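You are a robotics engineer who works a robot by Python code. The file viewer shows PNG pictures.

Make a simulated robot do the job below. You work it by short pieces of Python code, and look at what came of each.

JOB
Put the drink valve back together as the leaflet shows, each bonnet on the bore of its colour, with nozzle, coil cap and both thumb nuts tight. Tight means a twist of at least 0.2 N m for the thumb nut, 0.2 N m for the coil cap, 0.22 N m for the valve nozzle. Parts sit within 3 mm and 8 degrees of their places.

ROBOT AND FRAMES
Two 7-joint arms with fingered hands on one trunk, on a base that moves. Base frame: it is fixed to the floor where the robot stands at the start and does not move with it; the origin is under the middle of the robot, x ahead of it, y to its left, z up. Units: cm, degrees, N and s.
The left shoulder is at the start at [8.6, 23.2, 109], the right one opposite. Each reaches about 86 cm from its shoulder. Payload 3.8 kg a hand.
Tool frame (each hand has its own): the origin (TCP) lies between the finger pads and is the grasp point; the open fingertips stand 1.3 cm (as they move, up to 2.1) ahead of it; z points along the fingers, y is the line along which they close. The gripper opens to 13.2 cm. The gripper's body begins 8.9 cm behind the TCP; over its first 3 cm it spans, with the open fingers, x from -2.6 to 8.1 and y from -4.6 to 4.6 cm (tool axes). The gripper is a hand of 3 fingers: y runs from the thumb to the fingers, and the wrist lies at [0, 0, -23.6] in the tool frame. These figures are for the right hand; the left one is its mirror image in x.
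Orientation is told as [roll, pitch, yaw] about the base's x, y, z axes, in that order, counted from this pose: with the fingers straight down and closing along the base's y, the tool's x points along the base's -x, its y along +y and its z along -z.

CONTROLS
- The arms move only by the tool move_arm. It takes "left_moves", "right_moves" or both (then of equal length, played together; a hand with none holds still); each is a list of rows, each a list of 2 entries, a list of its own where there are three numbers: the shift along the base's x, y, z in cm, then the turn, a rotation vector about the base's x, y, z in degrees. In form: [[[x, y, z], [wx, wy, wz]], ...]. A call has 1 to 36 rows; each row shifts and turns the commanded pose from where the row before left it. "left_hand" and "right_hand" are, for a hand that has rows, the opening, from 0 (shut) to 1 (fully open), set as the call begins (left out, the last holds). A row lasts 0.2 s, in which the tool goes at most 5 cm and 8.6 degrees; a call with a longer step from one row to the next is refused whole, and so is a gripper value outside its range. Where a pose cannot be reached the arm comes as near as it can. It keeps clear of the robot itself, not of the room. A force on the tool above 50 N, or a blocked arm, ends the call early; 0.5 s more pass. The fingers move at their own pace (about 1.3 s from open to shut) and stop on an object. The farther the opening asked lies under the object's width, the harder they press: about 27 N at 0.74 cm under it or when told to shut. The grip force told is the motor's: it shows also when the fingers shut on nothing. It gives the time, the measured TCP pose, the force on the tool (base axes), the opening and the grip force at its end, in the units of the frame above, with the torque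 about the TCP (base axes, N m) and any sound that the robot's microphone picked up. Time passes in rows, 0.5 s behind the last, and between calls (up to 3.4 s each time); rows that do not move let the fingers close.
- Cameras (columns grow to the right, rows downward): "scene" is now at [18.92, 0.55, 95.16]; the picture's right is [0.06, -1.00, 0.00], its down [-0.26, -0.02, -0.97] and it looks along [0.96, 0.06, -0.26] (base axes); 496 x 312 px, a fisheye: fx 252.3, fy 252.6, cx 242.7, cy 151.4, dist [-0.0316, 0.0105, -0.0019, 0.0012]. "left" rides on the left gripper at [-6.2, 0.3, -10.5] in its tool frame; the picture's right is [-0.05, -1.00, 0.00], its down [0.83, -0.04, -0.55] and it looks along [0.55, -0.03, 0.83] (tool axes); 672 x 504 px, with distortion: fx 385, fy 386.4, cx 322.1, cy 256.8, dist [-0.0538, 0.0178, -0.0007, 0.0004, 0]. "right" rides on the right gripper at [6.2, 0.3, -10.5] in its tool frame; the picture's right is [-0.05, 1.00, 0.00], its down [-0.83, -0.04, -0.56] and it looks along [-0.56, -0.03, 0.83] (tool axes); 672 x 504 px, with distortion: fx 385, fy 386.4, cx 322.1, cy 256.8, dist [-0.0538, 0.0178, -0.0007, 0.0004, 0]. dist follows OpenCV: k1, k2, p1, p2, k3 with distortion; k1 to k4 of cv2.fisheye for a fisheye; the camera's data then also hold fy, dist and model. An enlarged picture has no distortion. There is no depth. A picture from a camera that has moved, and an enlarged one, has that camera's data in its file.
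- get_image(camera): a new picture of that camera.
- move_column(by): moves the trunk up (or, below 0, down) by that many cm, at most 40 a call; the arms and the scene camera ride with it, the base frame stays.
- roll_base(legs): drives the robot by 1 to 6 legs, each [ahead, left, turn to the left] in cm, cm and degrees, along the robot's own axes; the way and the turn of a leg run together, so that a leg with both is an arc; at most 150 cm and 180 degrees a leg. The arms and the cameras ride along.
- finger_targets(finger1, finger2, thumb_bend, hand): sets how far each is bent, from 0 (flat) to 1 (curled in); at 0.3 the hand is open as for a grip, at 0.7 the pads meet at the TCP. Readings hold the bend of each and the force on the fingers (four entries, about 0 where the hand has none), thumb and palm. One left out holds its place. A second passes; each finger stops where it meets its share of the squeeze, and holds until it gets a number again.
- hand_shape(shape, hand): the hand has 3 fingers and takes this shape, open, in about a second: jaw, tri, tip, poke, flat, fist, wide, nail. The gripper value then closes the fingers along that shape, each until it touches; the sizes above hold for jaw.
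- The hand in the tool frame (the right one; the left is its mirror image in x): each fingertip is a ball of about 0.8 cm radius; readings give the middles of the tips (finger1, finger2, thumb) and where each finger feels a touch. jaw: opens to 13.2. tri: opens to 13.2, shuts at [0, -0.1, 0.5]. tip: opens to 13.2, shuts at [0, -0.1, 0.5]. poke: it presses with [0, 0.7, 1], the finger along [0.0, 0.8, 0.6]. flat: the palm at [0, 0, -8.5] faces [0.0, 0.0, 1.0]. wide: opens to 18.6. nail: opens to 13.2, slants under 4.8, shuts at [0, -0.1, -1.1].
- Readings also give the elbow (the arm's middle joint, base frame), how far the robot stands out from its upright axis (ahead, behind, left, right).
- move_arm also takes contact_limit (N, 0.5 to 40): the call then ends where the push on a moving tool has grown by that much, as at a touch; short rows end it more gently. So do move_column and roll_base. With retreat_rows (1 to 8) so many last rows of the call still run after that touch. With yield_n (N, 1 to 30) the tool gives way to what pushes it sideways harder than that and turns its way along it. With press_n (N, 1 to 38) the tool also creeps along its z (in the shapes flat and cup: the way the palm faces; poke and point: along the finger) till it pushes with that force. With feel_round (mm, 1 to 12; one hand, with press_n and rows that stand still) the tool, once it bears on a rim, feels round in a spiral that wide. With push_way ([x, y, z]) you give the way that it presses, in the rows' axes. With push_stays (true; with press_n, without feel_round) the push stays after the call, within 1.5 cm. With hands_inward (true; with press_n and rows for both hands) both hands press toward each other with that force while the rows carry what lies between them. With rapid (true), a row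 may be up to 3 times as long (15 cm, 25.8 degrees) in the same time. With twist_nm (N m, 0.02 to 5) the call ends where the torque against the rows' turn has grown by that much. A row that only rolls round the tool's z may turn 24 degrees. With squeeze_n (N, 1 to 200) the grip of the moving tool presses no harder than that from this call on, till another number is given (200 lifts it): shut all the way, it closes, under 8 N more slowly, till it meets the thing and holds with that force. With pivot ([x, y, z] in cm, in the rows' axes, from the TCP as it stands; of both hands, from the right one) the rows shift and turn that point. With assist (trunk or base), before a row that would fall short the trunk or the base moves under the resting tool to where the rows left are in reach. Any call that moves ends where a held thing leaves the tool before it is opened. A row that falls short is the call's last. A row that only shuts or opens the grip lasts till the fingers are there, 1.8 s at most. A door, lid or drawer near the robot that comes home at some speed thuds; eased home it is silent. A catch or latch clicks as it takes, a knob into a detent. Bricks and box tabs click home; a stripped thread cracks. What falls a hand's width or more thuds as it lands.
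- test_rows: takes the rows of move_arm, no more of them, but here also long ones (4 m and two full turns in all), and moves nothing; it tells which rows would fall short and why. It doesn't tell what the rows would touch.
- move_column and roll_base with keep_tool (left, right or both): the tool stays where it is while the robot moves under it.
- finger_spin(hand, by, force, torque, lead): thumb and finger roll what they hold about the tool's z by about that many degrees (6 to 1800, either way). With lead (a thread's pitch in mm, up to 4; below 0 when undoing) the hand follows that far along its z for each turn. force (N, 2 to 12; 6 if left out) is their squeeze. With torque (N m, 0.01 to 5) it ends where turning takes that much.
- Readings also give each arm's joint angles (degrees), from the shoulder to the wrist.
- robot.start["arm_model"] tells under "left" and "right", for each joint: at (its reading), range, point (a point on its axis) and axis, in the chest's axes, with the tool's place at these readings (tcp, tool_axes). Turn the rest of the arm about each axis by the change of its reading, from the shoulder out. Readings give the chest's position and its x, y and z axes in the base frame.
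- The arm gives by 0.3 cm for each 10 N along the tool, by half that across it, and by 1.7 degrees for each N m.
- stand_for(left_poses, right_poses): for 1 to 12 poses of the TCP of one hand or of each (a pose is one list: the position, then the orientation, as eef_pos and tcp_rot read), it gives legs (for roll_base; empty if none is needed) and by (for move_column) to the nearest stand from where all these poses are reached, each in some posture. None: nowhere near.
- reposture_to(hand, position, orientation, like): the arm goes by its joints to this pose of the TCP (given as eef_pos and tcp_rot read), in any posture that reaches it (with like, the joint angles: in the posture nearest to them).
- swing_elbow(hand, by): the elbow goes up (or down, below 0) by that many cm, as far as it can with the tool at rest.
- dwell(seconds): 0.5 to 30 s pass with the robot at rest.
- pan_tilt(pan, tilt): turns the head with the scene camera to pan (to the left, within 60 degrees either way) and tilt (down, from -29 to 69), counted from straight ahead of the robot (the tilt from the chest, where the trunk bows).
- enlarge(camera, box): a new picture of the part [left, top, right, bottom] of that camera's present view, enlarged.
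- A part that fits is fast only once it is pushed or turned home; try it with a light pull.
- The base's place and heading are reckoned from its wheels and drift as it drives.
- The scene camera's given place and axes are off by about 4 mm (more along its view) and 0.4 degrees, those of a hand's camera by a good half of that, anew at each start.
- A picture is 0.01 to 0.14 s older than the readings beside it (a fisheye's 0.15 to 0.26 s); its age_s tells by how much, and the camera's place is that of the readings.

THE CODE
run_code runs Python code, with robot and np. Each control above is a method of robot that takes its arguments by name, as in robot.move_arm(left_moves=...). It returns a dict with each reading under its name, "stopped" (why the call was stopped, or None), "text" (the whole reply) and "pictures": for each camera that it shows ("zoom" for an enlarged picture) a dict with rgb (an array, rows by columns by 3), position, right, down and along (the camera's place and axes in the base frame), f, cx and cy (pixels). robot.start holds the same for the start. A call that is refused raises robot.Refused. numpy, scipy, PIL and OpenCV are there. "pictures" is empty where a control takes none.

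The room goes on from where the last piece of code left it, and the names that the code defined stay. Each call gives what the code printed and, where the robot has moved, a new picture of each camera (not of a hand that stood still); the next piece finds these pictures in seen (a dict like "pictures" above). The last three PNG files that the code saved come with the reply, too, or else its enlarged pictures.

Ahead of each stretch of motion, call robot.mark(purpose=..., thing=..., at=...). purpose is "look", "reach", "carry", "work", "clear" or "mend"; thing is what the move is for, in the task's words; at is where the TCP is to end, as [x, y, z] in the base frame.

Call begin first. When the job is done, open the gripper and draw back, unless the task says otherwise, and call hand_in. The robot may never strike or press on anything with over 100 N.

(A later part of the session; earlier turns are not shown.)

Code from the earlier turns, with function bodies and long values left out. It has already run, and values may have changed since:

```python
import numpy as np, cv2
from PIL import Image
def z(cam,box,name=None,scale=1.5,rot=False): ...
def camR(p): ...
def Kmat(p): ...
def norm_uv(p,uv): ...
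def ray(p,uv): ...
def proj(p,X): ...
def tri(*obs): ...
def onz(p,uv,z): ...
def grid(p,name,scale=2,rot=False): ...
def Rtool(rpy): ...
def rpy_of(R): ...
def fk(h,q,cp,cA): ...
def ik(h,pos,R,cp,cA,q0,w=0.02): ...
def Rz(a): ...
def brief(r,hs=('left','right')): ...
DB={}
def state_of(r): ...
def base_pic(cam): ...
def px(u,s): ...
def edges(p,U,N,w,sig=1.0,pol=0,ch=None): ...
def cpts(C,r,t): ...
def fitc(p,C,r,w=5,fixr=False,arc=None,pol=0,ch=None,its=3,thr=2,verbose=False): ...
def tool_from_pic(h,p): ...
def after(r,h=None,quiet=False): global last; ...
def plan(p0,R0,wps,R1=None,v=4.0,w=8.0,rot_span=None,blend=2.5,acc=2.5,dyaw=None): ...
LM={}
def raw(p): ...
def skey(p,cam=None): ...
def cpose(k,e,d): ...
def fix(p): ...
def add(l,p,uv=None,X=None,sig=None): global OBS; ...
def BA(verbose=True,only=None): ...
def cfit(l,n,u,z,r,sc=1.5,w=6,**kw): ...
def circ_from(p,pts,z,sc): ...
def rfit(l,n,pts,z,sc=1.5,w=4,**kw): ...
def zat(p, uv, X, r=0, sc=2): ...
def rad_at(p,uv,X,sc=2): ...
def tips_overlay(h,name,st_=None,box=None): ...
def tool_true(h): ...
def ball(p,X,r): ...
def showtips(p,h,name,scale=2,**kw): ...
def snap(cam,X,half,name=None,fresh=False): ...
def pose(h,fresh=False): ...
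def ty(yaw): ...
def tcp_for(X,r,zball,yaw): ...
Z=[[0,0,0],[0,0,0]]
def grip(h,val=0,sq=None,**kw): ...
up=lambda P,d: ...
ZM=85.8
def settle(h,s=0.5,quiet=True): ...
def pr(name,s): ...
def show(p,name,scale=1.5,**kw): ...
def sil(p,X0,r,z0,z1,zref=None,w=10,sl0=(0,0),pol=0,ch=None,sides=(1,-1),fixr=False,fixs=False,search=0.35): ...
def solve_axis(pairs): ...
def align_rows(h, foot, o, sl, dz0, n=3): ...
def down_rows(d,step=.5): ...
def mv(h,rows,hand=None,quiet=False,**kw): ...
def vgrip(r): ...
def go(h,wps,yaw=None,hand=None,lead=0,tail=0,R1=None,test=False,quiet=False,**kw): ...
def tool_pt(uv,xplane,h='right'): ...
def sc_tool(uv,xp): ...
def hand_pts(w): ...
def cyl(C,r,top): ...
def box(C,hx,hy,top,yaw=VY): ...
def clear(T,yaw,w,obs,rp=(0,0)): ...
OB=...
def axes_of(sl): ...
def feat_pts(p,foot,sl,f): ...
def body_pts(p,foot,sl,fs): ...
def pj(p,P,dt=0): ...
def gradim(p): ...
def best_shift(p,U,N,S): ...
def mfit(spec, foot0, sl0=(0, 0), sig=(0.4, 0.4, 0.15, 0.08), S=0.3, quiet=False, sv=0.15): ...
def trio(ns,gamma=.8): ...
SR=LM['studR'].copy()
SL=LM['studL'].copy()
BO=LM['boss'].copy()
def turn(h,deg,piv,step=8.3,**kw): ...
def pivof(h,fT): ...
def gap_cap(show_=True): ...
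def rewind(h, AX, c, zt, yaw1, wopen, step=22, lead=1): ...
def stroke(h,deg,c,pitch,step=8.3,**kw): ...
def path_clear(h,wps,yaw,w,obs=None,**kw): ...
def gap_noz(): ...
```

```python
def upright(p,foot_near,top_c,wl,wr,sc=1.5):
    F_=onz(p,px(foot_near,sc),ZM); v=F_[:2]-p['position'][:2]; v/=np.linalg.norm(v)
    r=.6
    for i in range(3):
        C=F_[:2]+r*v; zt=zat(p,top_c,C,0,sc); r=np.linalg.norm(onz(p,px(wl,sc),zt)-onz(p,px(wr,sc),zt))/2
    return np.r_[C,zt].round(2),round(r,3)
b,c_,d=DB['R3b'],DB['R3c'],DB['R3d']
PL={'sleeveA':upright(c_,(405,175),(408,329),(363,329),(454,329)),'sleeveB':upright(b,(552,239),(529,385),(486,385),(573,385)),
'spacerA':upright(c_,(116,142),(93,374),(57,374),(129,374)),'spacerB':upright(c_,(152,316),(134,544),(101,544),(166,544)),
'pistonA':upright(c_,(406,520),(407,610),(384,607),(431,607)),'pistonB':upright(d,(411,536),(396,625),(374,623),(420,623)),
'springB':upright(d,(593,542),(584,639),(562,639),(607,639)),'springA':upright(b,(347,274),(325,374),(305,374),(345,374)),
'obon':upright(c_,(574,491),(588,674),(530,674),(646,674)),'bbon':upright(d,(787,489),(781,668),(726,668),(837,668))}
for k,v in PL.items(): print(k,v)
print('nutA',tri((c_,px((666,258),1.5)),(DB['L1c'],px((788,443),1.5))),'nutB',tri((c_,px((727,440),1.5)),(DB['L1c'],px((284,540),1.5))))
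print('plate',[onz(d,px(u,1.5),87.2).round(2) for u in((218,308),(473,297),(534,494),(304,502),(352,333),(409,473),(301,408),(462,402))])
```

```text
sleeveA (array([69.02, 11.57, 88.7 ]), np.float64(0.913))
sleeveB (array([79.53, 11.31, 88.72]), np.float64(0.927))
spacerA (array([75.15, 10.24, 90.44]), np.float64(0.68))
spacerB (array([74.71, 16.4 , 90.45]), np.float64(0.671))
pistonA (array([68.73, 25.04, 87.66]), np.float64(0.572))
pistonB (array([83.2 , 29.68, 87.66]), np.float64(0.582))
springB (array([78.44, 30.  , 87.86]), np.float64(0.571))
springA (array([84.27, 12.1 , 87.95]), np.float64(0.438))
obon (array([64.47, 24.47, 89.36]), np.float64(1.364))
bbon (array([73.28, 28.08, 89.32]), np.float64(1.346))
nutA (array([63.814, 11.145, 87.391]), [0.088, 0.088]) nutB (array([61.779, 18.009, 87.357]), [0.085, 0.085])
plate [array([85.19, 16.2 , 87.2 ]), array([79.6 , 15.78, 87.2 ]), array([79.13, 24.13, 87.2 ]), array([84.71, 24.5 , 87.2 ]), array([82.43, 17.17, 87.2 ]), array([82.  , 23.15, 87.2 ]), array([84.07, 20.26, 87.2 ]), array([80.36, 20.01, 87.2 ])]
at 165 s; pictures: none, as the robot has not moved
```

```python
OG=LM['orange'].copy();BL=LM['blue'].copy()
V={'studL':OB['studL'],'studR':OB['studR'],'cap':OB['cap'],'coil':OB['coil'],'ro':cyl(OG,1.375,92.05),'rb':cyl(BL,1.375,92.05),'noz':cyl(BO,2.1,96.7)}
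def table(name,X,r,zball,extra,wr=.9,yaws=range(-176,184,15)):
    c,w=vgrip(r); w=max(w-.33,0); o=dict(V);o.update(extra); out=[]
    for y in yaws:
        T=tcp_for(X,r,zball,y); a=clear(T,y,w,o); b=clear(T,y,w+.33+wr,o); out.append('%d:%.1f/%.1f'%(y,a[0],b[0]))
    print(name,' '.join(out))
table('sleeve first orange',OG,.91,93.45,{})
table('sleeve second blue',BL,.91,93.45,{'s':cyl(OG,.91,93.87)})
table('piston blue',BL,.57,94.85,{'s':cyl(OG,.91,93.87)})
table('spring second blue',BL,.55,94.85,{'s':cyl(OG,.91,93.87),'sp':cyl(OG,.55,94.95)})
table('bonnet first orange',OG,1.36,95.1,{'s':cyl(BL,.91,93.87),'sp':cyl(BL,.55,94.95)})
table('bonnet second blue',BL,1.36,95.1,{'s':cyl(OG,1.36,95.6),'sp':cyl(OG,.42,96.7)})
V2=dict(V);V2.pop('studL');V0=V;V=V2
table('spacer L',SL,.675,95.2,{'o':cyl(OG,1.36,95.6),'op':cyl(OG,.42,96.7),'b':cyl(BL,1.36,95.6),'bp':cyl(BL,.42,96.7)})
V=dict(V0);V.pop('studR')
table('spacer R',SR,.675,95.2,{'o':cyl(OG,1.36,95.6),'op':cyl(OG,.42,96.7),'b':cyl(BL,1.36,95.6),'bp':cyl(BL,.42,96.7)})
V=V0
```

```text
sleeve first orange -176:-0.5/-0.5 -161:-0.9/-0.9 -146:-0.0/-0.1 -131:-0.8/-0.8 -116:-0.7/-0.6 -101:0.1/0.0 -86:0.5/0.7 -71:0.1/0.1 -56:-0.7/-0.6 -41:-0.8/-0.8 -26:-0.0/-0.1 -11:-0.9/-0.9 4:-0.5/-0.5 19:-0.3/-0.2 34:-1.1/-1.1 49:-0.4/-0.4 64:0.4/0.4 79:0.5/0.5 94:0.5/0.5 109:0.5/0.5 124:0.4/0.4 139:-0.4/-0.4 154:-1.1/-1.1 169:-0.3/-0.2
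sleeve second blue -176:-0.5/-0.5 -161:-0.3/-0.2 -146:-1.1/-1.1 -131:-0.4/-0.4 -116:0.4/0.2 -101:0.1/-0.3 -86:-0.0/-0.5 -71:0.1/-0.3 -56:0.4/0.2 -41:-0.4/-0.4 -26:-1.1/-1.1 -11:-0.2/-0.2 4:-0.5/-0.5 19:-0.9/-0.9 34:-0.0/-0.1 49:-0.8/-0.8 64:-0.7/-0.6 79:0.1/-0.2 94:0.5/0.2 109:0.0/-0.2 124:-0.7/-0.7 139:-0.7/-0.7 154:-0.1/-0.1 169:-1.0/-0.9
piston blue -176:-0.3/-0.4 -161:-0.1/-0.2 -146:-0.4/-0.9 -131:-0.2/-0.4 -116:0.4/0.4 -101:0.9/0.4 -86:0.8/0.3 -71:0.9/0.5 -56:0.4/0.4 -41:-0.2/-0.4 -26:-0.4/-0.9 -11:-0.1/-0.2 4:-0.3/-0.4 19:-0.2/-0.5 34:0.3/-0.0 49:-0.1/-0.4 64:-0.3/-0.6 79:0.0/0.1 94:0.6/0.6 109:0.0/0.0 124:-0.3/-0.6 139:-0.1/-0.4 154:0.3/-0.1 169:-0.2/-0.5
spring second blue -176:-0.2/-0.4 -161:-0.1/-0.2 -146:-0.5/-0.9 -131:-0.2/-0.4 -116:0.4/0.4 -101:0.8/0.3 -86:0.7/0.2 -71:0.8/0.3 -56:0.4/0.4 -41:-0.2/-0.4 -26:-0.5/-0.9 -11:-0.1/-0.2 4:-0.2/-0.4 19:-0.2/-0.5 34:0.4/-0.0 49:-0.1/-0.4 64:-0.3/-0.6 79:0.0/0.1 94:0.6/0.6 109:0.0/0.0 124:-0.3/-0.6 139:-0.1/-0.4 154:0.3/-0.0 169:-0.2/-0.5
bonnet first orange -176:-0.5/-0.5 -161:-0.8/-0.9 -146:-0.1/-0.1 -131:-0.7/-0.7 -116:-0.6/-0.6 -101:0.0/-0.0 -86:0.7/0.5 -71:0.1/-0.0 -56:-0.6/-0.6 -41:-0.7/-0.7 -26:-0.1/-0.1 -11:-0.8/-0.9 4:-0.5/-0.4 19:-0.3/-0.2 34:-0.6/-1.1 49:-0.3/-0.4 64:0.4/0.4 79:0.3/-0.1 94:0.2/-0.4 109:0.3/-0.1 124:0.4/0.4 139:-0.3/-0.4 154:-0.6/-1.1 169:-0.2/-0.2
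bonnet second blue -176:-0.5/-0.4 -161:-0.2/-0.2 -146:-0.6/-1.1 -131:-0.3/-0.4 -116:-0.2/-0.4 -101:-0.6/-1.0 -86:-0.8/-1.2 -71:-0.6/-0.9 -56:-0.2/-0.4 -41:-0.3/-0.4 -26:-0.6/-1.1 -11:-0.2/-0.2 4:-0.5/-0.4 19:-0.8/-0.9 34:-0.1/-0.1 49:-0.7/-0.7 64:-0.7/-1.0 79:-0.6/-1.0 94:-0.2/-0.5 109:-0.6/-1.0 124:-0.7/-1.0 139:-0.7/-0.7 154:-0.1/-0.1 169:-0.8/-0.9
spacer L -176:-0.2/-0.6 -161:-0.3/-0.5 -146:-0.1/-0.2 -131:-0.0/-0.4 -116:-0.2/-0.6 -101:-0.3/-0.5 -86:-0.2/-0.3 -71:0.0/0.0 -56:-0.0/-0.3 -41:-0.3/-0.8 -26:-0.3/-0.9 -11:-0.2/-0.7 4:0.1/-0.2 19:-0.2/-0.7 34:-0.3/-0.9 49:-0.3/-0.8 64:-0.0/-0.3 79:0.0/0.0 94:-0.2/-0.3 109:-0.3/-0.5 124:-0.2/-0.6 139:-0.0/-0.4 154:-0.1/-0.2 169:-0.3/-0.5
spacer R -176:0.0/-0.2 -161:-0.2/-0.7 -146:-0.3/-0.9 -131:-0.3/-0.8 -116:-0.0/-0.3 -101:0.0/0.0 -86:-0.2/-0.3 -71:-0.3/-0.5 -56:-0.2/-0.6 -41:-0.0/-0.4 -26:-0.2/-0.2 -11:-0.3/-0.5 4:-0.2/-0.6 19:-0.3/-0.5 34:-0.1/-0.2 49:-0.0/-0.4 64:-0.2/-0.6 79:-0.3/-0.5 94:-0.2/-0.3 109:0.0/0.0 124:-0.0/-0.3 139:-0.3/-0.8 154:-0.3/-0.9 169:-0.2/-0.7
at 165 s; pictures: none, as the robot has not moved
```

```python
def both(rl,rr,lh=None,rh=None,**kw):
    n=max(len(rl),len(rr)); a={'left_moves':rl+[Z]*(n-len(rl)),'right_moves':rr+[Z]*(n-len(rr))}
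    if lh is not None:a['left_hand']=lh
    if rh is not None:a['right_hand']=rh
    return a
YL=93.7
pr_,Rr_=pose('right'); pl_,Rl_=pose('left')
rr=[Z,Z]+plan(pr_,Rr_,[up(pr_,5.5),[70.5,-35,106]],Rtool([0,0,93.7]),v=2.2,rot_span=(1,2),dyaw=158.6,blend=1.5,w=8.4,acc=2)
SA=PL['sleeveA'][0]; T=tcp_for(SA,.91,88.27,YL)
rl=[Z]*6+plan(pl_,Rl_,[up(T,9),up(T,3.5)],Rtool([0,0,YL]),v=2.5,rot_span=(0,1))
a=both(rl,rr+[Z],lh=2.9/13.2,rh=4.8/13.2); print(len(a['left_moves']))
print(robot.test_rows(left_moves=a['left_moves'],right_moves=a['right_moves'])['text'])
robot.mark(purpose='reach',thing='sleeve (left hand); the right hand lets go of the nozzle and draws back',at=T.round(1).tolist())
after(robot.hand_shape(shape='tip',hand='left'),'left')
r=after(robot.move_arm(**a))
robot.mark(purpose='look',thing='bores and left mat',at=up(T,3.5).round(1).tolist())
r=after(robot.pan_tilt(pan=8,tilt=15))
snap('left',SA,3,'L15a'); snap('right',[69.6,-10.2,93.5],5,'R15'); snap('scene',[69.6,-10.2,93.5],5,'S15');snap('left',[69.6,-10.2,93.5],5,'L15b');snap('scene',[69,12,88],7,'S15b')
trio(['L15a','R15','L15b'],gamma=.9)
```

```text
27
every row is in reach
left fingertips at the last pose, as now bent (base frame): [[61.9, 12.3, 91.8], [62.1, 9.9, 91.8], [76.9, 12.1, 91.9]]
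right fingertips at the last pose, as now bent (base frame): [[68.4, -36.6, 105.6], [67.8, -34.2, 105.6], [73.1, -35.1, 105.7]]
t=165.8 left [ 66.78   2.39 114.54] [-0.  -0.1  3.6] F [-0.1, -0.4, 0.2] T [-0.01, 0.0, 0.01] w 13.19 g 0.0 ff [0.0, 0.0, 0.0, 0.0, 0.0, 0.0] | stop: None 
t=174.0 left [69.33 11.61 92.29] [-0.1 -0.1 93.6] F [-0.6, 0.7, 0.3] T [0.02, 0.02, -0.01] w 2.93 g 0.0 ff [0.1, 0.1, 0.0, 0.0, 0.0, 0.1] | stop: None 
t=174.0 right [ 70.57 -35.31 106.13] [ 0.3 -0.4 92.9] F [-0.1, 0.0, 1.1] T [0.04, -0.01, 0.01] w 4.78 g 0.1 ff [0.0, 0.0, 0.0, 0.1, 0.1, 0.0] | stop: None 
t=175.5 left [69.33 11.61 92.29] [-0.1 -0.1 93.6] F [0.0, 0.1, 0.0] T [0.01, -0.03, -0.01] w 2.93 g 0.0 ff [0.1, 0.0, 0.0, 0.1, 0.0, 0.1] | stop: None 
t=175.5 right [ 70.67 -35.31 106.09] [ 0.2 -0.4 92.8] F [-0.1, 0.1, 0.0] T [0.01, -0.01, 0.0] w 4.78 g 0.1 ff [0.0, 0.1, 0.1, 0.1, 0.0, 0.0] | stop: None
at 176 s; pictures: scene, right, left, a.png, b.png, c.png
```

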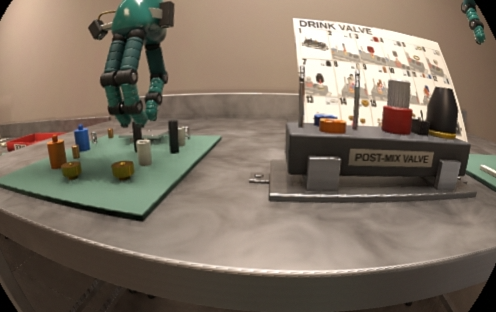

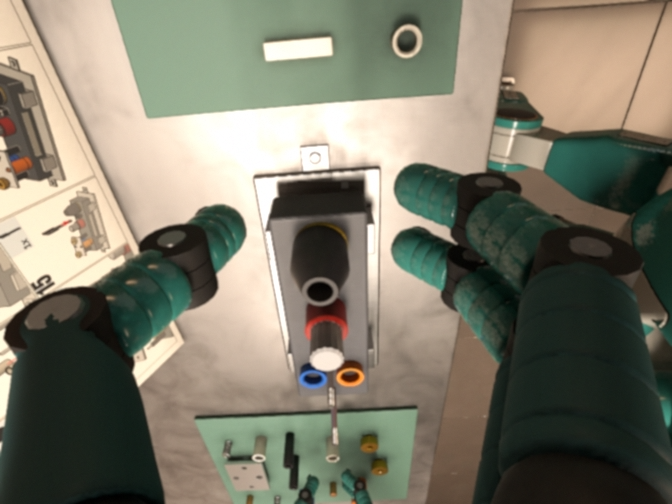

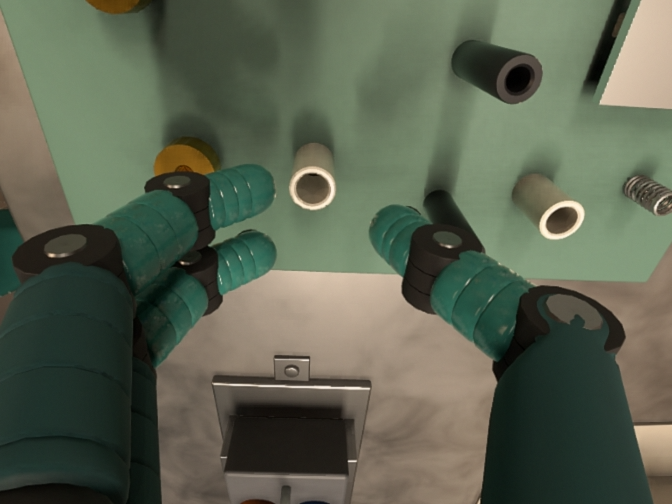

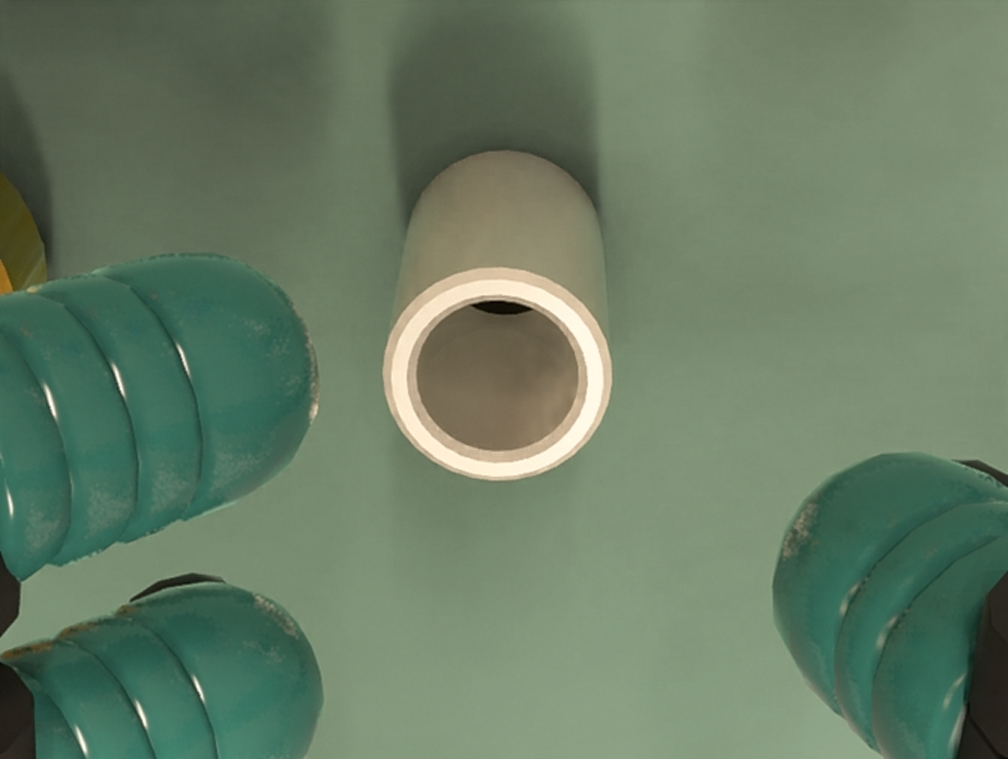

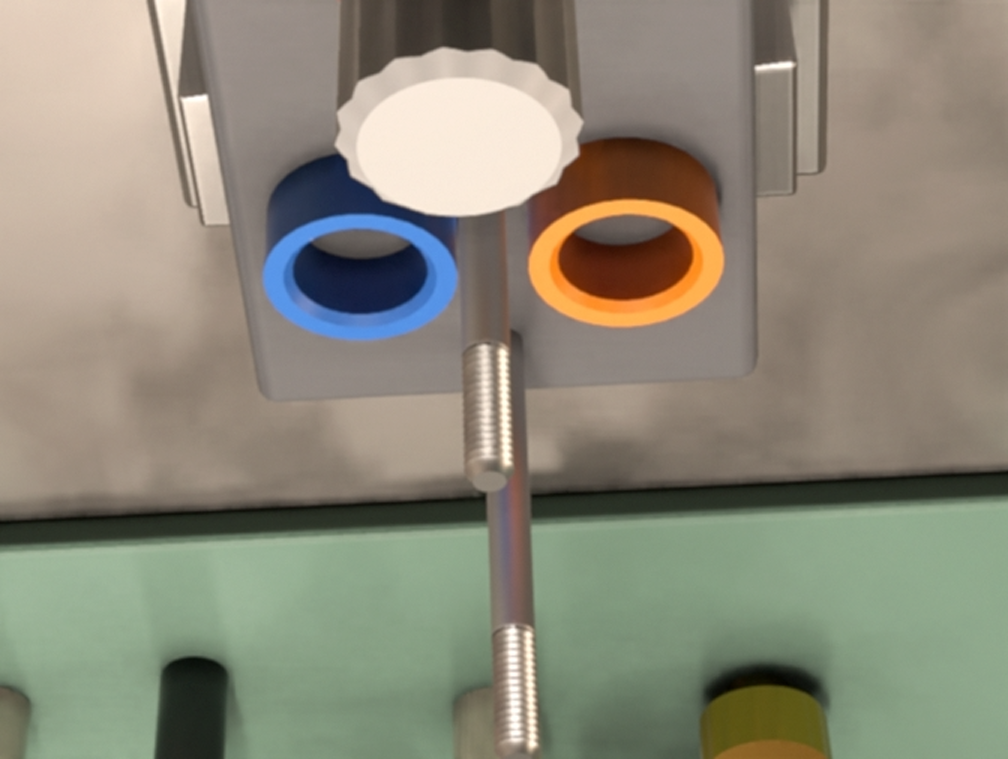

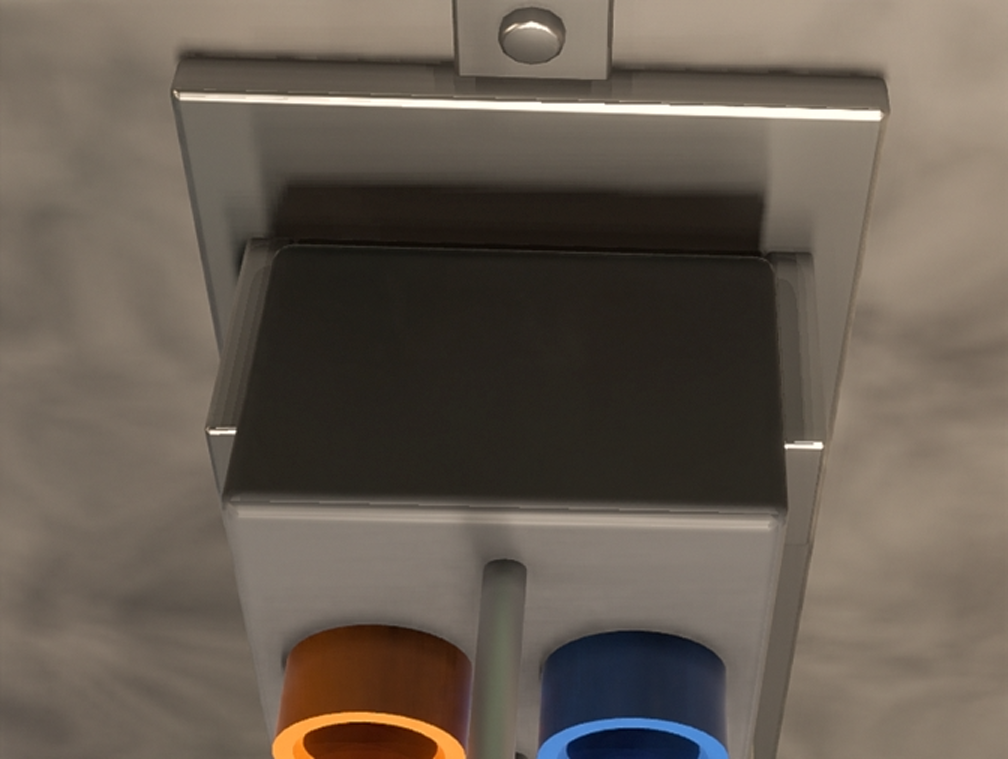

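```python
snap('left',PL['sleeveB'][0],3,'L15c');snap('left',PL['spacerB'][0],2.5,'L15d');snap('left',[84.6,12.1,87.9],2.5,'L15e')
snap('right',[72,12,88],6,'R15b');snap('right',[81,14,88],6,'R15c');snap('right',[65,14,88],6,'R15d');snap('scene',[78,14,88],7,'S15c');snap('scene',[66,21,88],7,'S15d')
trio(['S15','S15b','S15c'],gamma=.9)
```

```text
at 176 s; pictures: a.png, b.png, c.png
```

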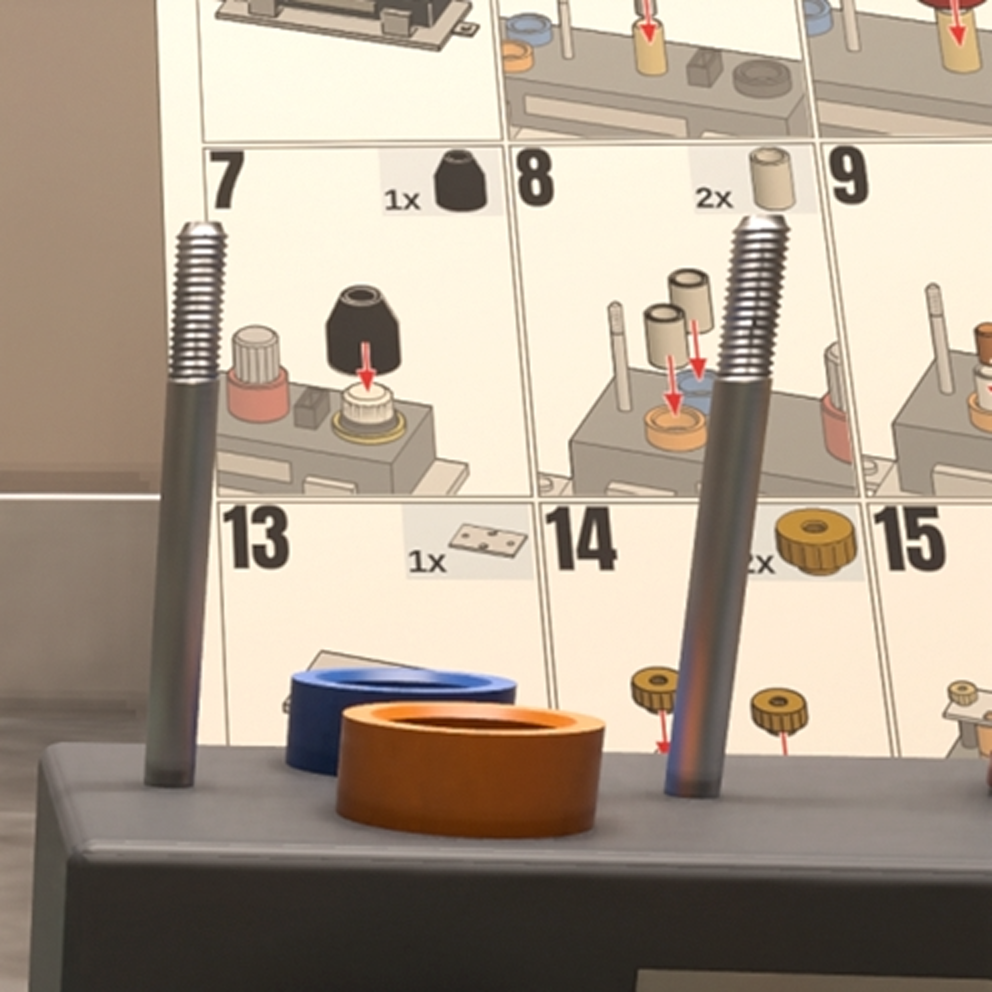

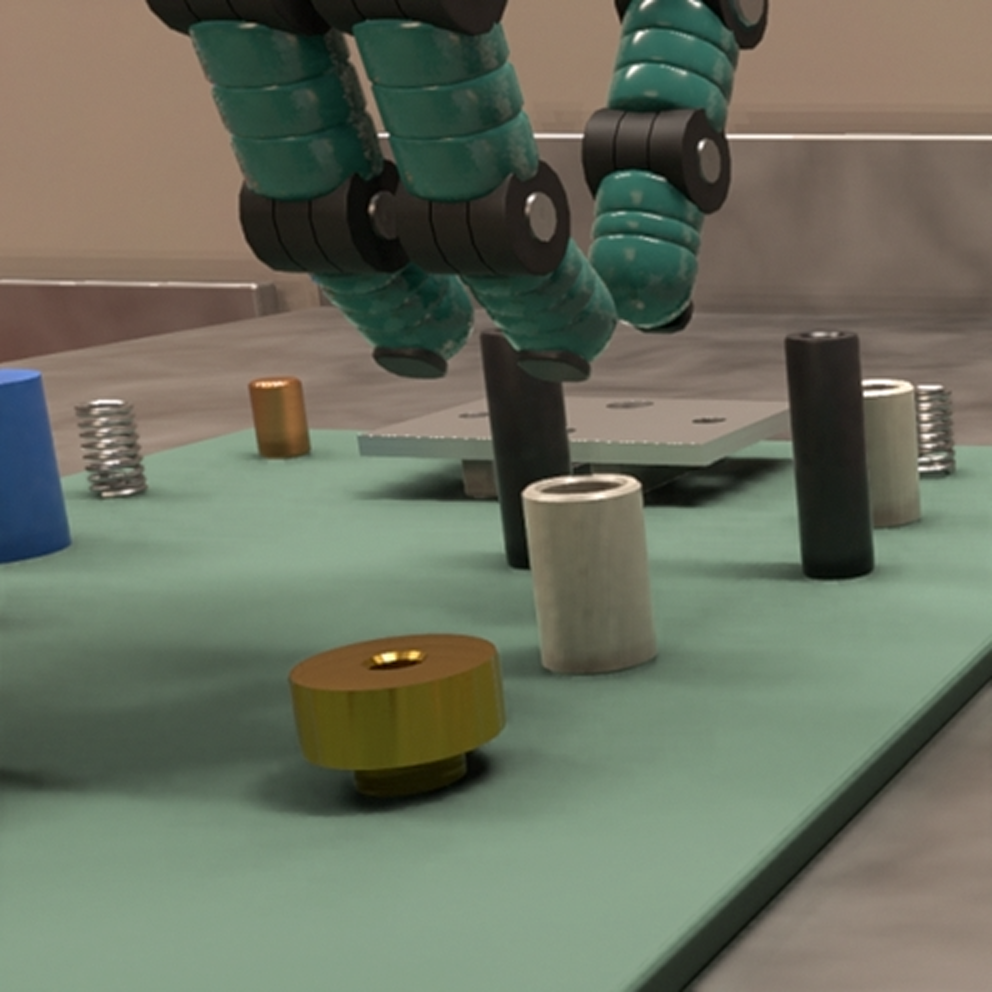

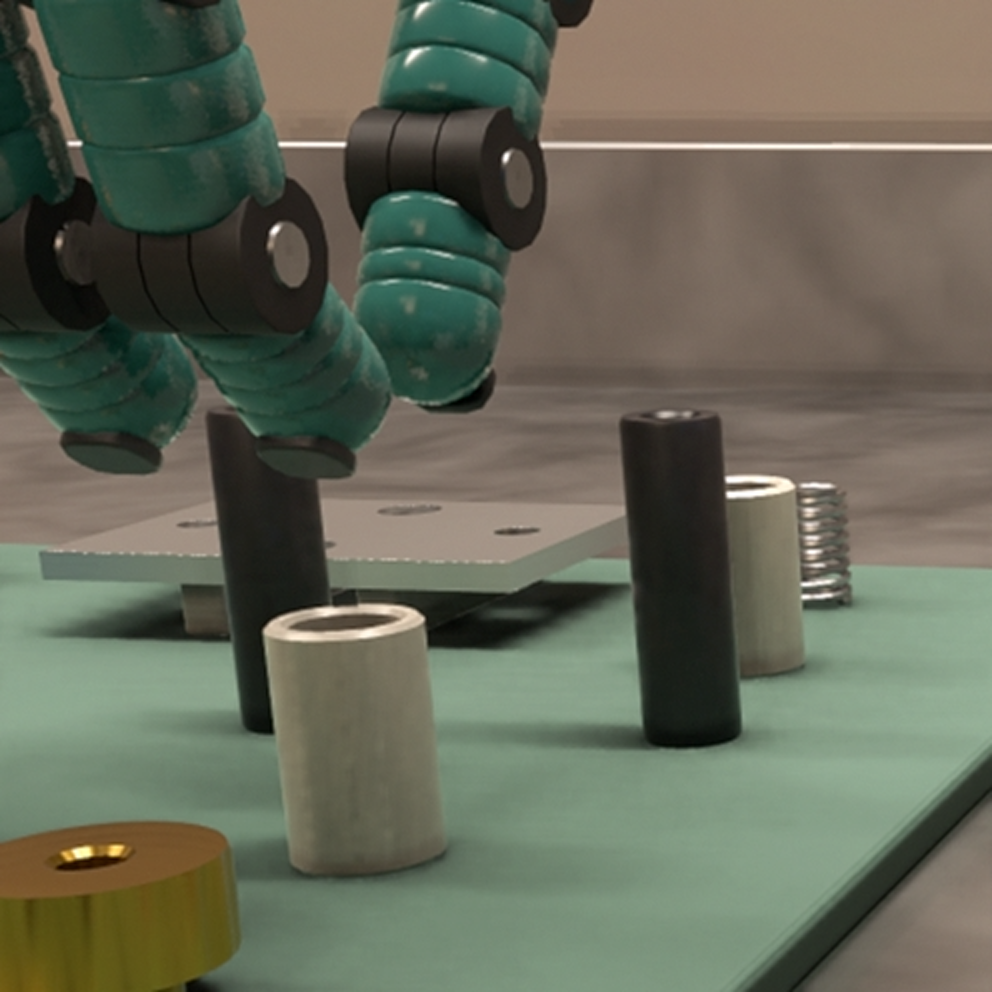

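```python
def montage(ns,name,scale=1.0,gamma=.9,cols=2):
    ims=[show(DB[n],None,scale,gamma=gamma) for n in ns]; h=max(i.shape[0] for i in ims);w=max(i.shape[1] for i in ims)
    M=np.zeros((h*((len(ims)+cols-1)//cols),w*cols,3),np.uint8)
    for k,i in enumerate(ims): M[k//cols*h:k//cols*h+i.shape[0],k%cols*w:k%cols*w+i.shape[1]]=i
    Image.fromarray(M).save(name)
montage(['L15c','L15d','L15e','R15b'],'a.png'); show(DB['S15d'],'b.png',2)
```

```text
at 176 s; pictures: a.png, b.png
```

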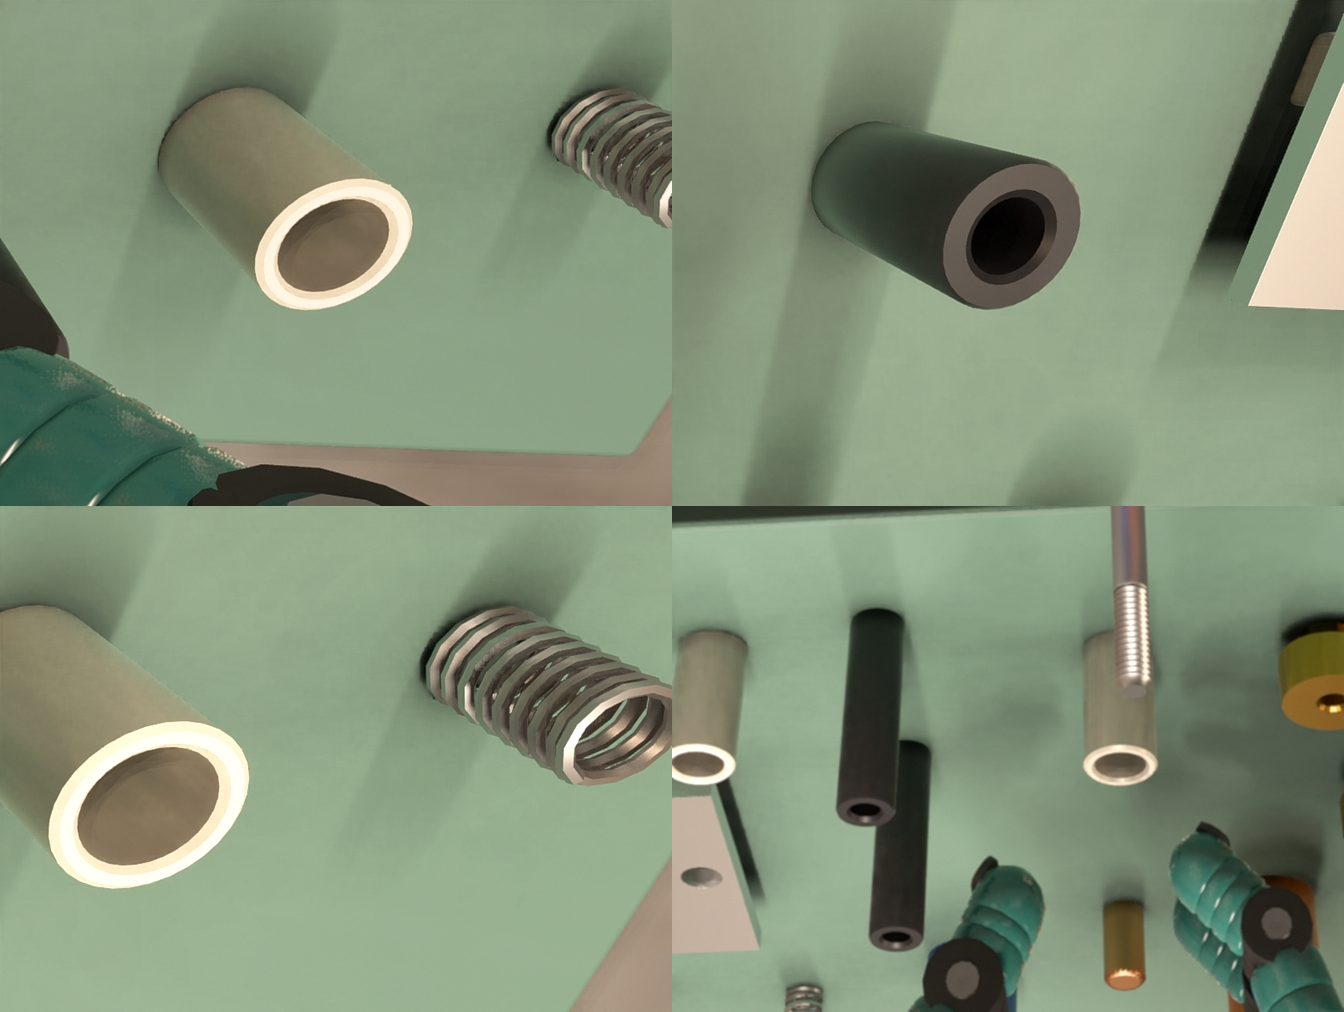

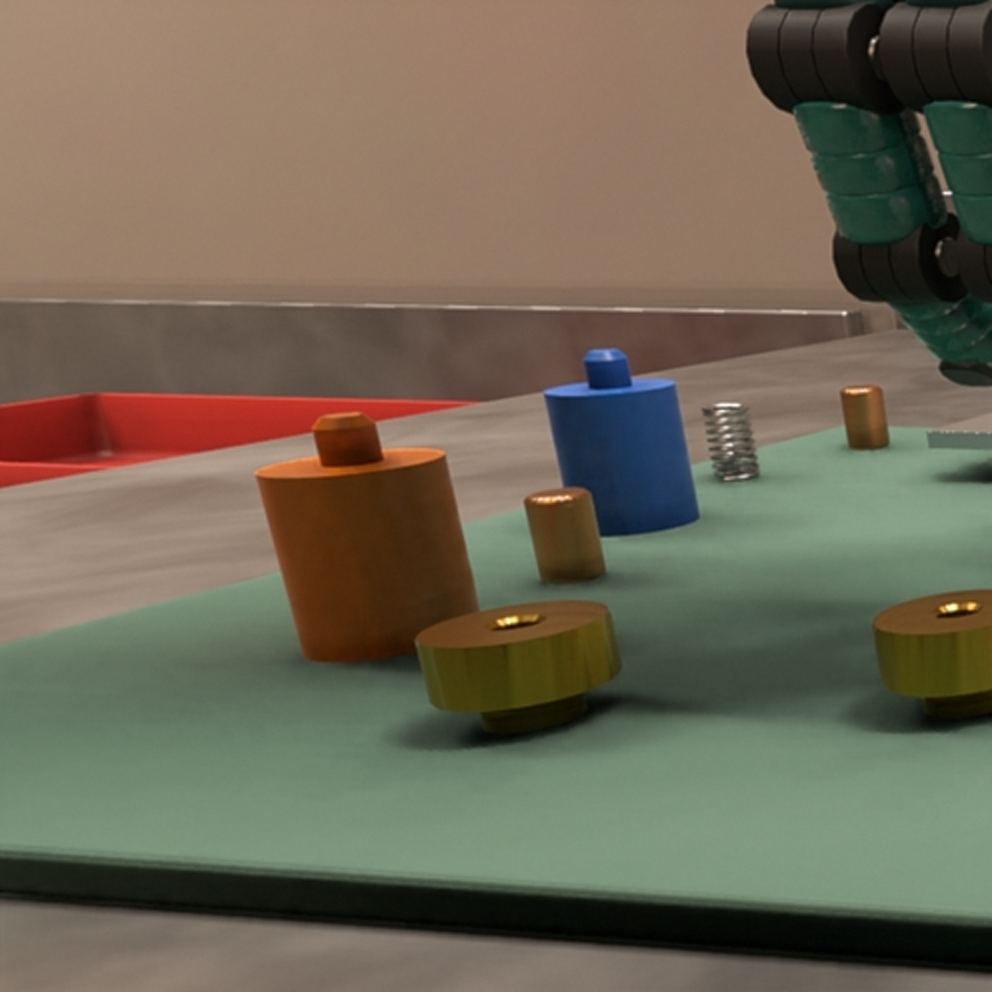

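```python
LM0={k:v.copy() for k,v in LM.items()}
rfit('sleeveA','L15a',[(392,373),(602,373),(498,279),(498,475)],88.7,w=3)
for l,n,u,s_ in [('sleeveA','R3c',(408,329),1.5),('sleeveA','R15b',(448,258),1),('sleeveA','S15c',(345,620),2),
 ('sleeveB','R3b',(529,385),1.5),('sleeveB','R15b',(28,257),1),('sleeveB','L15c',(334,244),1),
 ('spacerA','R3c',(93,374),1.5),('spacerA','R15b',(194,304),1),('spacerA','S15c',(669,414),2),
 ('spacerB','R3c',(134,544),1.5),('spacerB','R15b',(224,431),1),('spacerB','L15d',(341,234),1),
 ('nutA','R3c',(666,258),1.5),('nutA','L1c',(788,443),1.5),('nutA','S15b',(395,659),2),
 ('nutB','R3c',(727,440),1.5),('nutB','L1c',(284,540),1.5),('nutB','S15d',(516,622),2),
 ('pistonA','R3c',(407,611),1.5),('pistonA','R15b',(453,475),1),('pistonA','S15d',(557,493),2),
 ('pistonB','R3d',(396,626),1.5),('pistonB','S15d',(860,388),2),('springB','R3d',(584,639),1.5),('springB','S15d',(725,405),2),
 ('springA','L15e',(621,228),1),('springA','S15c',(821,486),2),
 ('opin','R3c',(591,715),1.5),('opin','S15d',(341,415),2),('bpin','R3d',(779,710),1.5),('bpin','S15d',(603,351),2),
 ('studL','S15',(201,223),2),('studR','S15',(764,216),2),('orange','S15',(473,717),2),('blue','S15',(403,682),2),('studR','R15',(490,480),1.5),('studL','R3c',(447,74),1.5)]: add(l,n,px(u,s_))
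rfit('orange','R15',[(529,262),(723,258),(627,326),(627,200)],92.03);rfit('blue','R15',[(263,277),(458,273),(360,339),(360,214)],92.03)
rfit('orange','L15b',[(272,750),(467,752),(370,712),(310,721)],92.03,arc=[(0,180)]);rfit('blue','L15b',[(537,757),(729,757),(632,717),(570,728)],92.03,arc=[(0,180)])
for l in('orange','blue'): cfit(l,'R3e',None,92.03,1.375,w=12)
for l in('orange','blue'): cfit(l,'L2a',None,92.03,1.375,w=12)
show(DB['L1d'],'a.png')
BA()
print({k:(LM[k]-LM0[k]).round(2).tolist() for k in LM0})
tips_overlay('left','b.png')
```

```text
sleeveA L15a [68.864 11.574 88.7  ] 0.842 0.88 (init [68.87 11.58 88.7 ] 0.84 )
orange R15 [ 67.786 -10.28   92.03 ] 1.363 1.0 (init [ 67.78 -10.27  92.03] 1.35 )
blue R15 [ 71.491 -10.021  92.03 ] 1.359 1.0 (init [ 71.48 -10.02  92.03] 1.36 )
orange L15b [ 67.47  -10.614  92.03 ] 1.366 0.96 (init [ 67.51 -10.66  92.03] 1.39 )
blue L15b [ 71.214 -10.352  92.03 ] 1.361 0.92 (init [ 71.23 -10.36  92.03] 1.37 )
orange R3e [ 67.85  -10.315  92.03 ] 1.365 0.2
blue R3e [ 71.519 -10.136  92.025] 1.277 0.27
orange L2a [ 67.719 -10.382  92.03 ] 1.359 0.96
blue L2a [ 71.435 -10.129  92.025] 1.358 1.0
E left [-0.013  0.046  0.352  0.005 -0.064 -0.156] +- [0.08 0.1  0.12 0.13 0.13 0.1 ]
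E right [ 0.117  0.081 -0.153 -0.12   0.087 -0.036] +- [0.08 0.1  0.12 0.08 0.11 0.1 ]
E scene [-0.103 -0.311  0.062  0.186 -0.027 -0.107] +- [0.08 0.15 0.06 0.14 0.13 0.09]
blue [ 71.37  -10.119  92.107] +- [0.05 0.04 0.14]
boss [ 70.593 -25.243  92.088] +- [0.05 0.05 0.14]
bpin [73.129 28.197 90.213] +- [0.11 0.15 0.16]
cap [ 65.771 -43.48   88.938] +- [0.06 0.07 0.15]
diff [ 67.289 -49.141  88.618] +- [0.07 0.08 0.16]
holder [ 64.563 -39.139  87.25 ] +- [0.06 0.07 0.15]
nozzle [ 76.449 -46.719  91.03 ] +- [0.08 0.08 0.16]
nutA [63.709 11.03  87.482] +- [0.06 0.06 0.15]
nutB [61.662 17.854 87.467] +- [0.07 0.08 0.15]
opin [64.48  24.574 90.232] +- [0.09 0.13 0.16]
orange [ 67.672 -10.386  92.111] +- [0.05 0.04 0.14]
oring [ 72.052 -38.601  87.064] +- [0.06 0.07 0.15]
pistonA [68.665 25.057 87.72 ] +- [0.09 0.12 0.16]
pistonB [83.065 29.833 87.655] +- [0.13 0.17 0.17]
plunger [ 64.567 -39.113  90.775] +- [0.06 0.07 0.15]
sleeveA [68.98  11.487 88.757] +- [0.05 0.06 0.15]
sleeveB [79.316 11.378 88.738] +- [0.07 0.06 0.15]
spacerA [75.045 10.241 90.455] +- [0.07 0.07 0.15]
spacerB [74.617 16.449 90.455] +- [0.07 0.07 0.15]
springA [84.338 12.242 87.809] +- [0.1  0.07 0.16]
springB [78.267 30.151 87.866] +- [0.12 0.16 0.17]
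studL [69.288 -7.242 97.419] +- [0.05 0.04 0.14]
studR [ 69.731 -13.244  97.421] +- [0.05 0.04 0.14]
tube [ 70.117 -18.429  94.84 ] +- [0.05 0.04 0.14]
rms 0.46 station rms [0.031 0.023 0.019 0.009 0.016 0.016] big: []
{'blue': [-0.13, -0.02, 0.08], 'boss': [-0.06, -0.01, 0.06], 'cap': [0.0, -0.03, 0.06], 'holder': [-0.01, -0.03, 0.04], 'nozzle': [-0.01, 0.01, 0.08], 'orange': [-0.12, -0.03, 0.08], 'oring': [-0.02, -0.0, 0.05], 'plunger': [-0.01, -0.04, 0.06], 'studL': [-0.14, -0.03, 0.06], 'studR': [-0.11, -0.02, 0.07], 'tube': [-0.09, -0.01, 0.06]}
at 176 s; pictures: a.png, b.png
```

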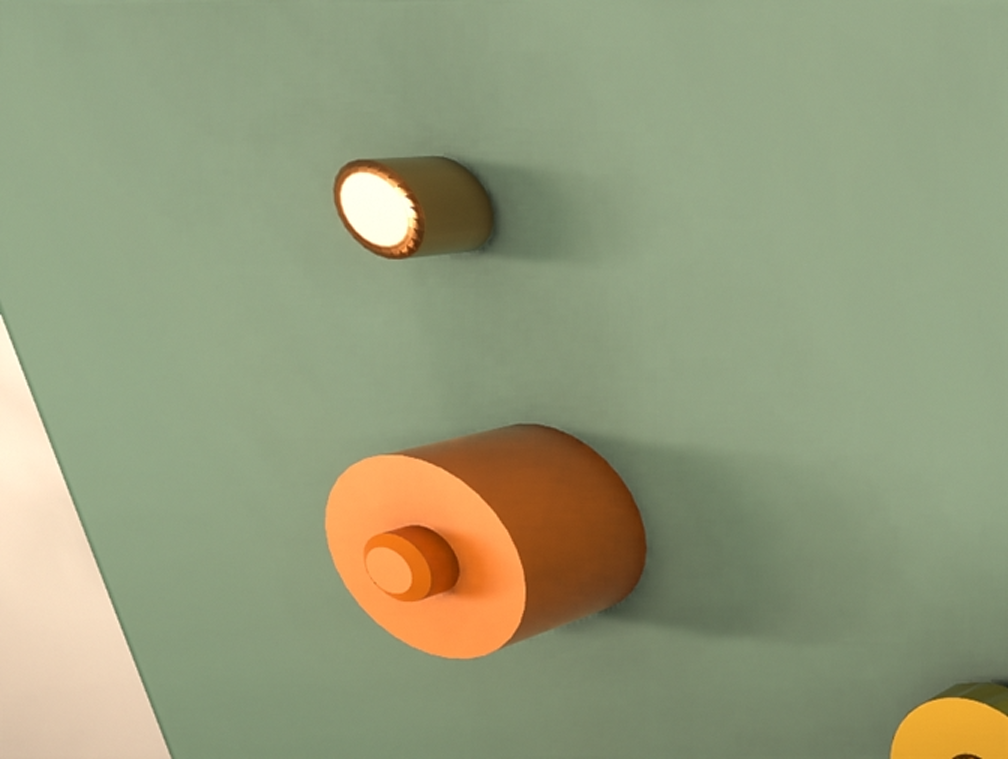

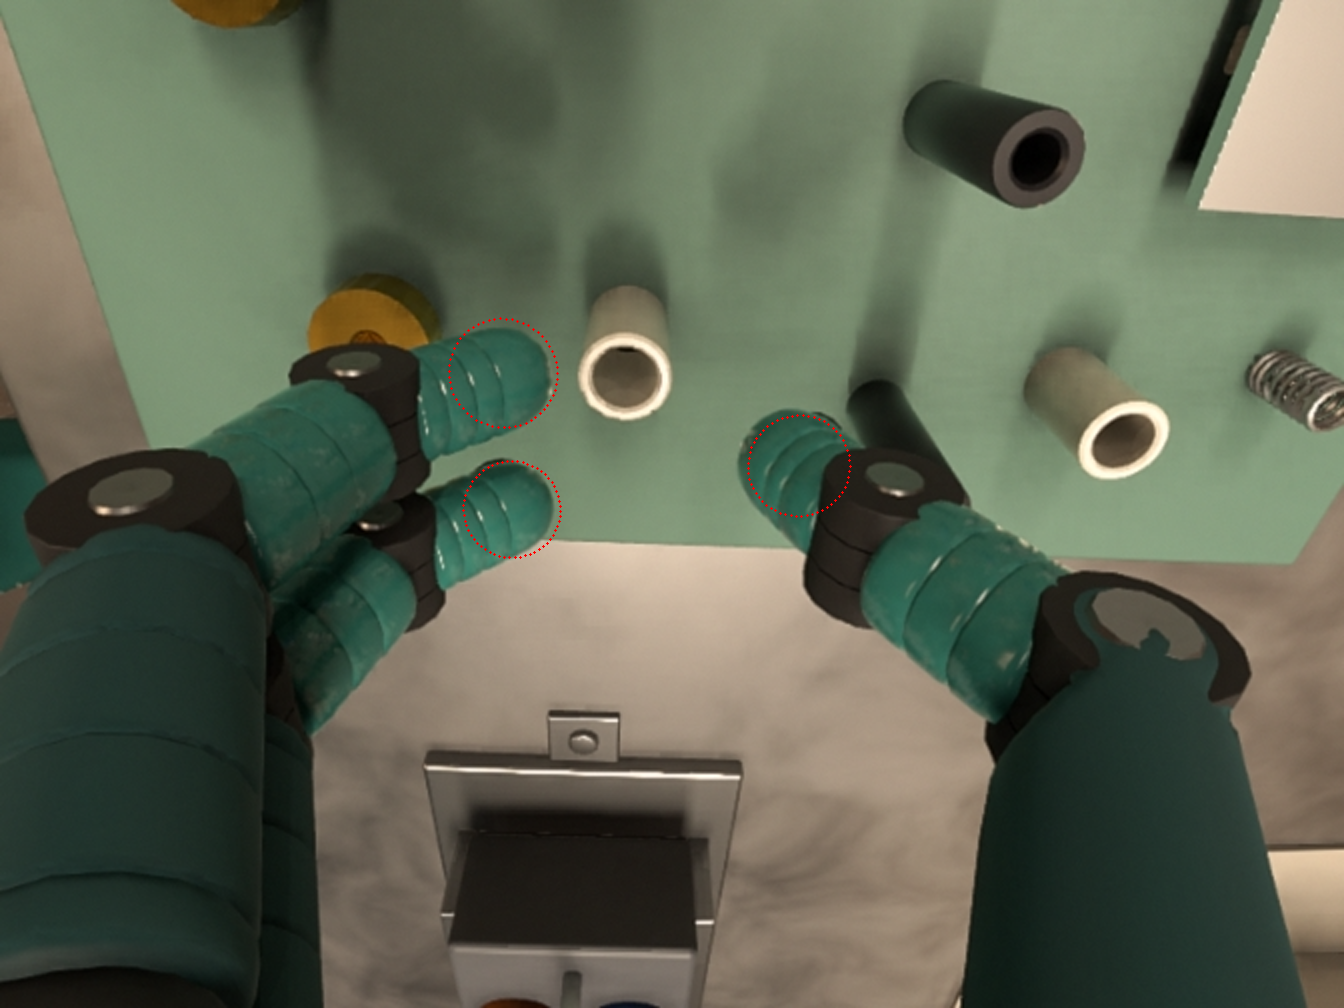

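```python
ZM=85.85;ZB=91.04
OG=LM['orange'].copy();BL=LM['blue'].copy();SL=LM['studL'].copy();SR=LM['studR'].copy();TU=LM['tube'].copy();BO=LM['boss'].copy()
def vc(r):
    d=np.sqrt(max((r+.67)**2-1.44,0)); return min((r-d+.67)/2,r-.1)
def tcp_for(X,r,zball,yaw,dc=0): return np.array([X[0],X[1],zball+.45])-(vc(r)+dc)*ty(yaw)
def in_tool(h,X):
    p,R=pose(h); return R.T@(np.array(X)-p)
print(vc(.91),vc(.57),vc(.675),vc(1.36))
showtips(DB['S15b'],'left','c.png')
SA=LM['sleeveA'].copy(); T=tcp_for(SA,.91,88.27,YL,.04)
robot.mark(purpose='reach',thing='sleeve',at=T.round(1).tolist())
r=go('left',[T],yaw=YL,v=.5,acc=1,contact_limit=2.5); assert not r['stopped']
p=snap('left',SA,2.6,'t0'); c0=fitc(p,SA,.84,w=8); print(c0,in_tool('left',c0[0]))
r=grip('left',0,5)
p=snap('left',SA,2.6,'t'); c1=fitc(p,c0[0],.84,w=8); print(c1,in_tool('left',c1[0])); montage(['t0','t'],'a.png')
```

```text
0.276093393698816 0.4637950064818668 0.36876286035454914 0.19632729372477548
t=177.6 left [69.38 11.51 88.74] [ 0.1 -0.  94. ] F [0.0, -0.6, -0.1] T [0.02, 0.01, 0.0] w 2.93 g 0.0 ff [0.1, 0.0, 0.1, 0.0, 0.0, 0.1] | stop: None 
(array([68.997, 11.457, 88.757]), 0.834, 0.95) [ 0.028  0.387 -0.017]
t=178.9 left [69.4  11.51 88.78] [ 0. -0. 94.] F [-0.2, 0.7, -0.2] T [0.01, 0.02, -0.03] w 1.01 g 4.7 ff [1.7, 2.3, 0.0, 0.1, 3.8, 0.0] | stop: None 
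  tips [[-1.23, 1.21, 0.53], [1.18, 1.21, 0.54], [0.04, -1.39, 0.42]] [('left_touch', [[-0.64, 0.8, 0.52], [0.72, 0.75, 0.55], [0.14, -0.68, 0.33]])]
(array([69.036, 11.449, 88.757]), 0.82, 0.29) [0.039 0.365 0.023]
at 179 s; pictures: scene, left, c.png, a.png
```

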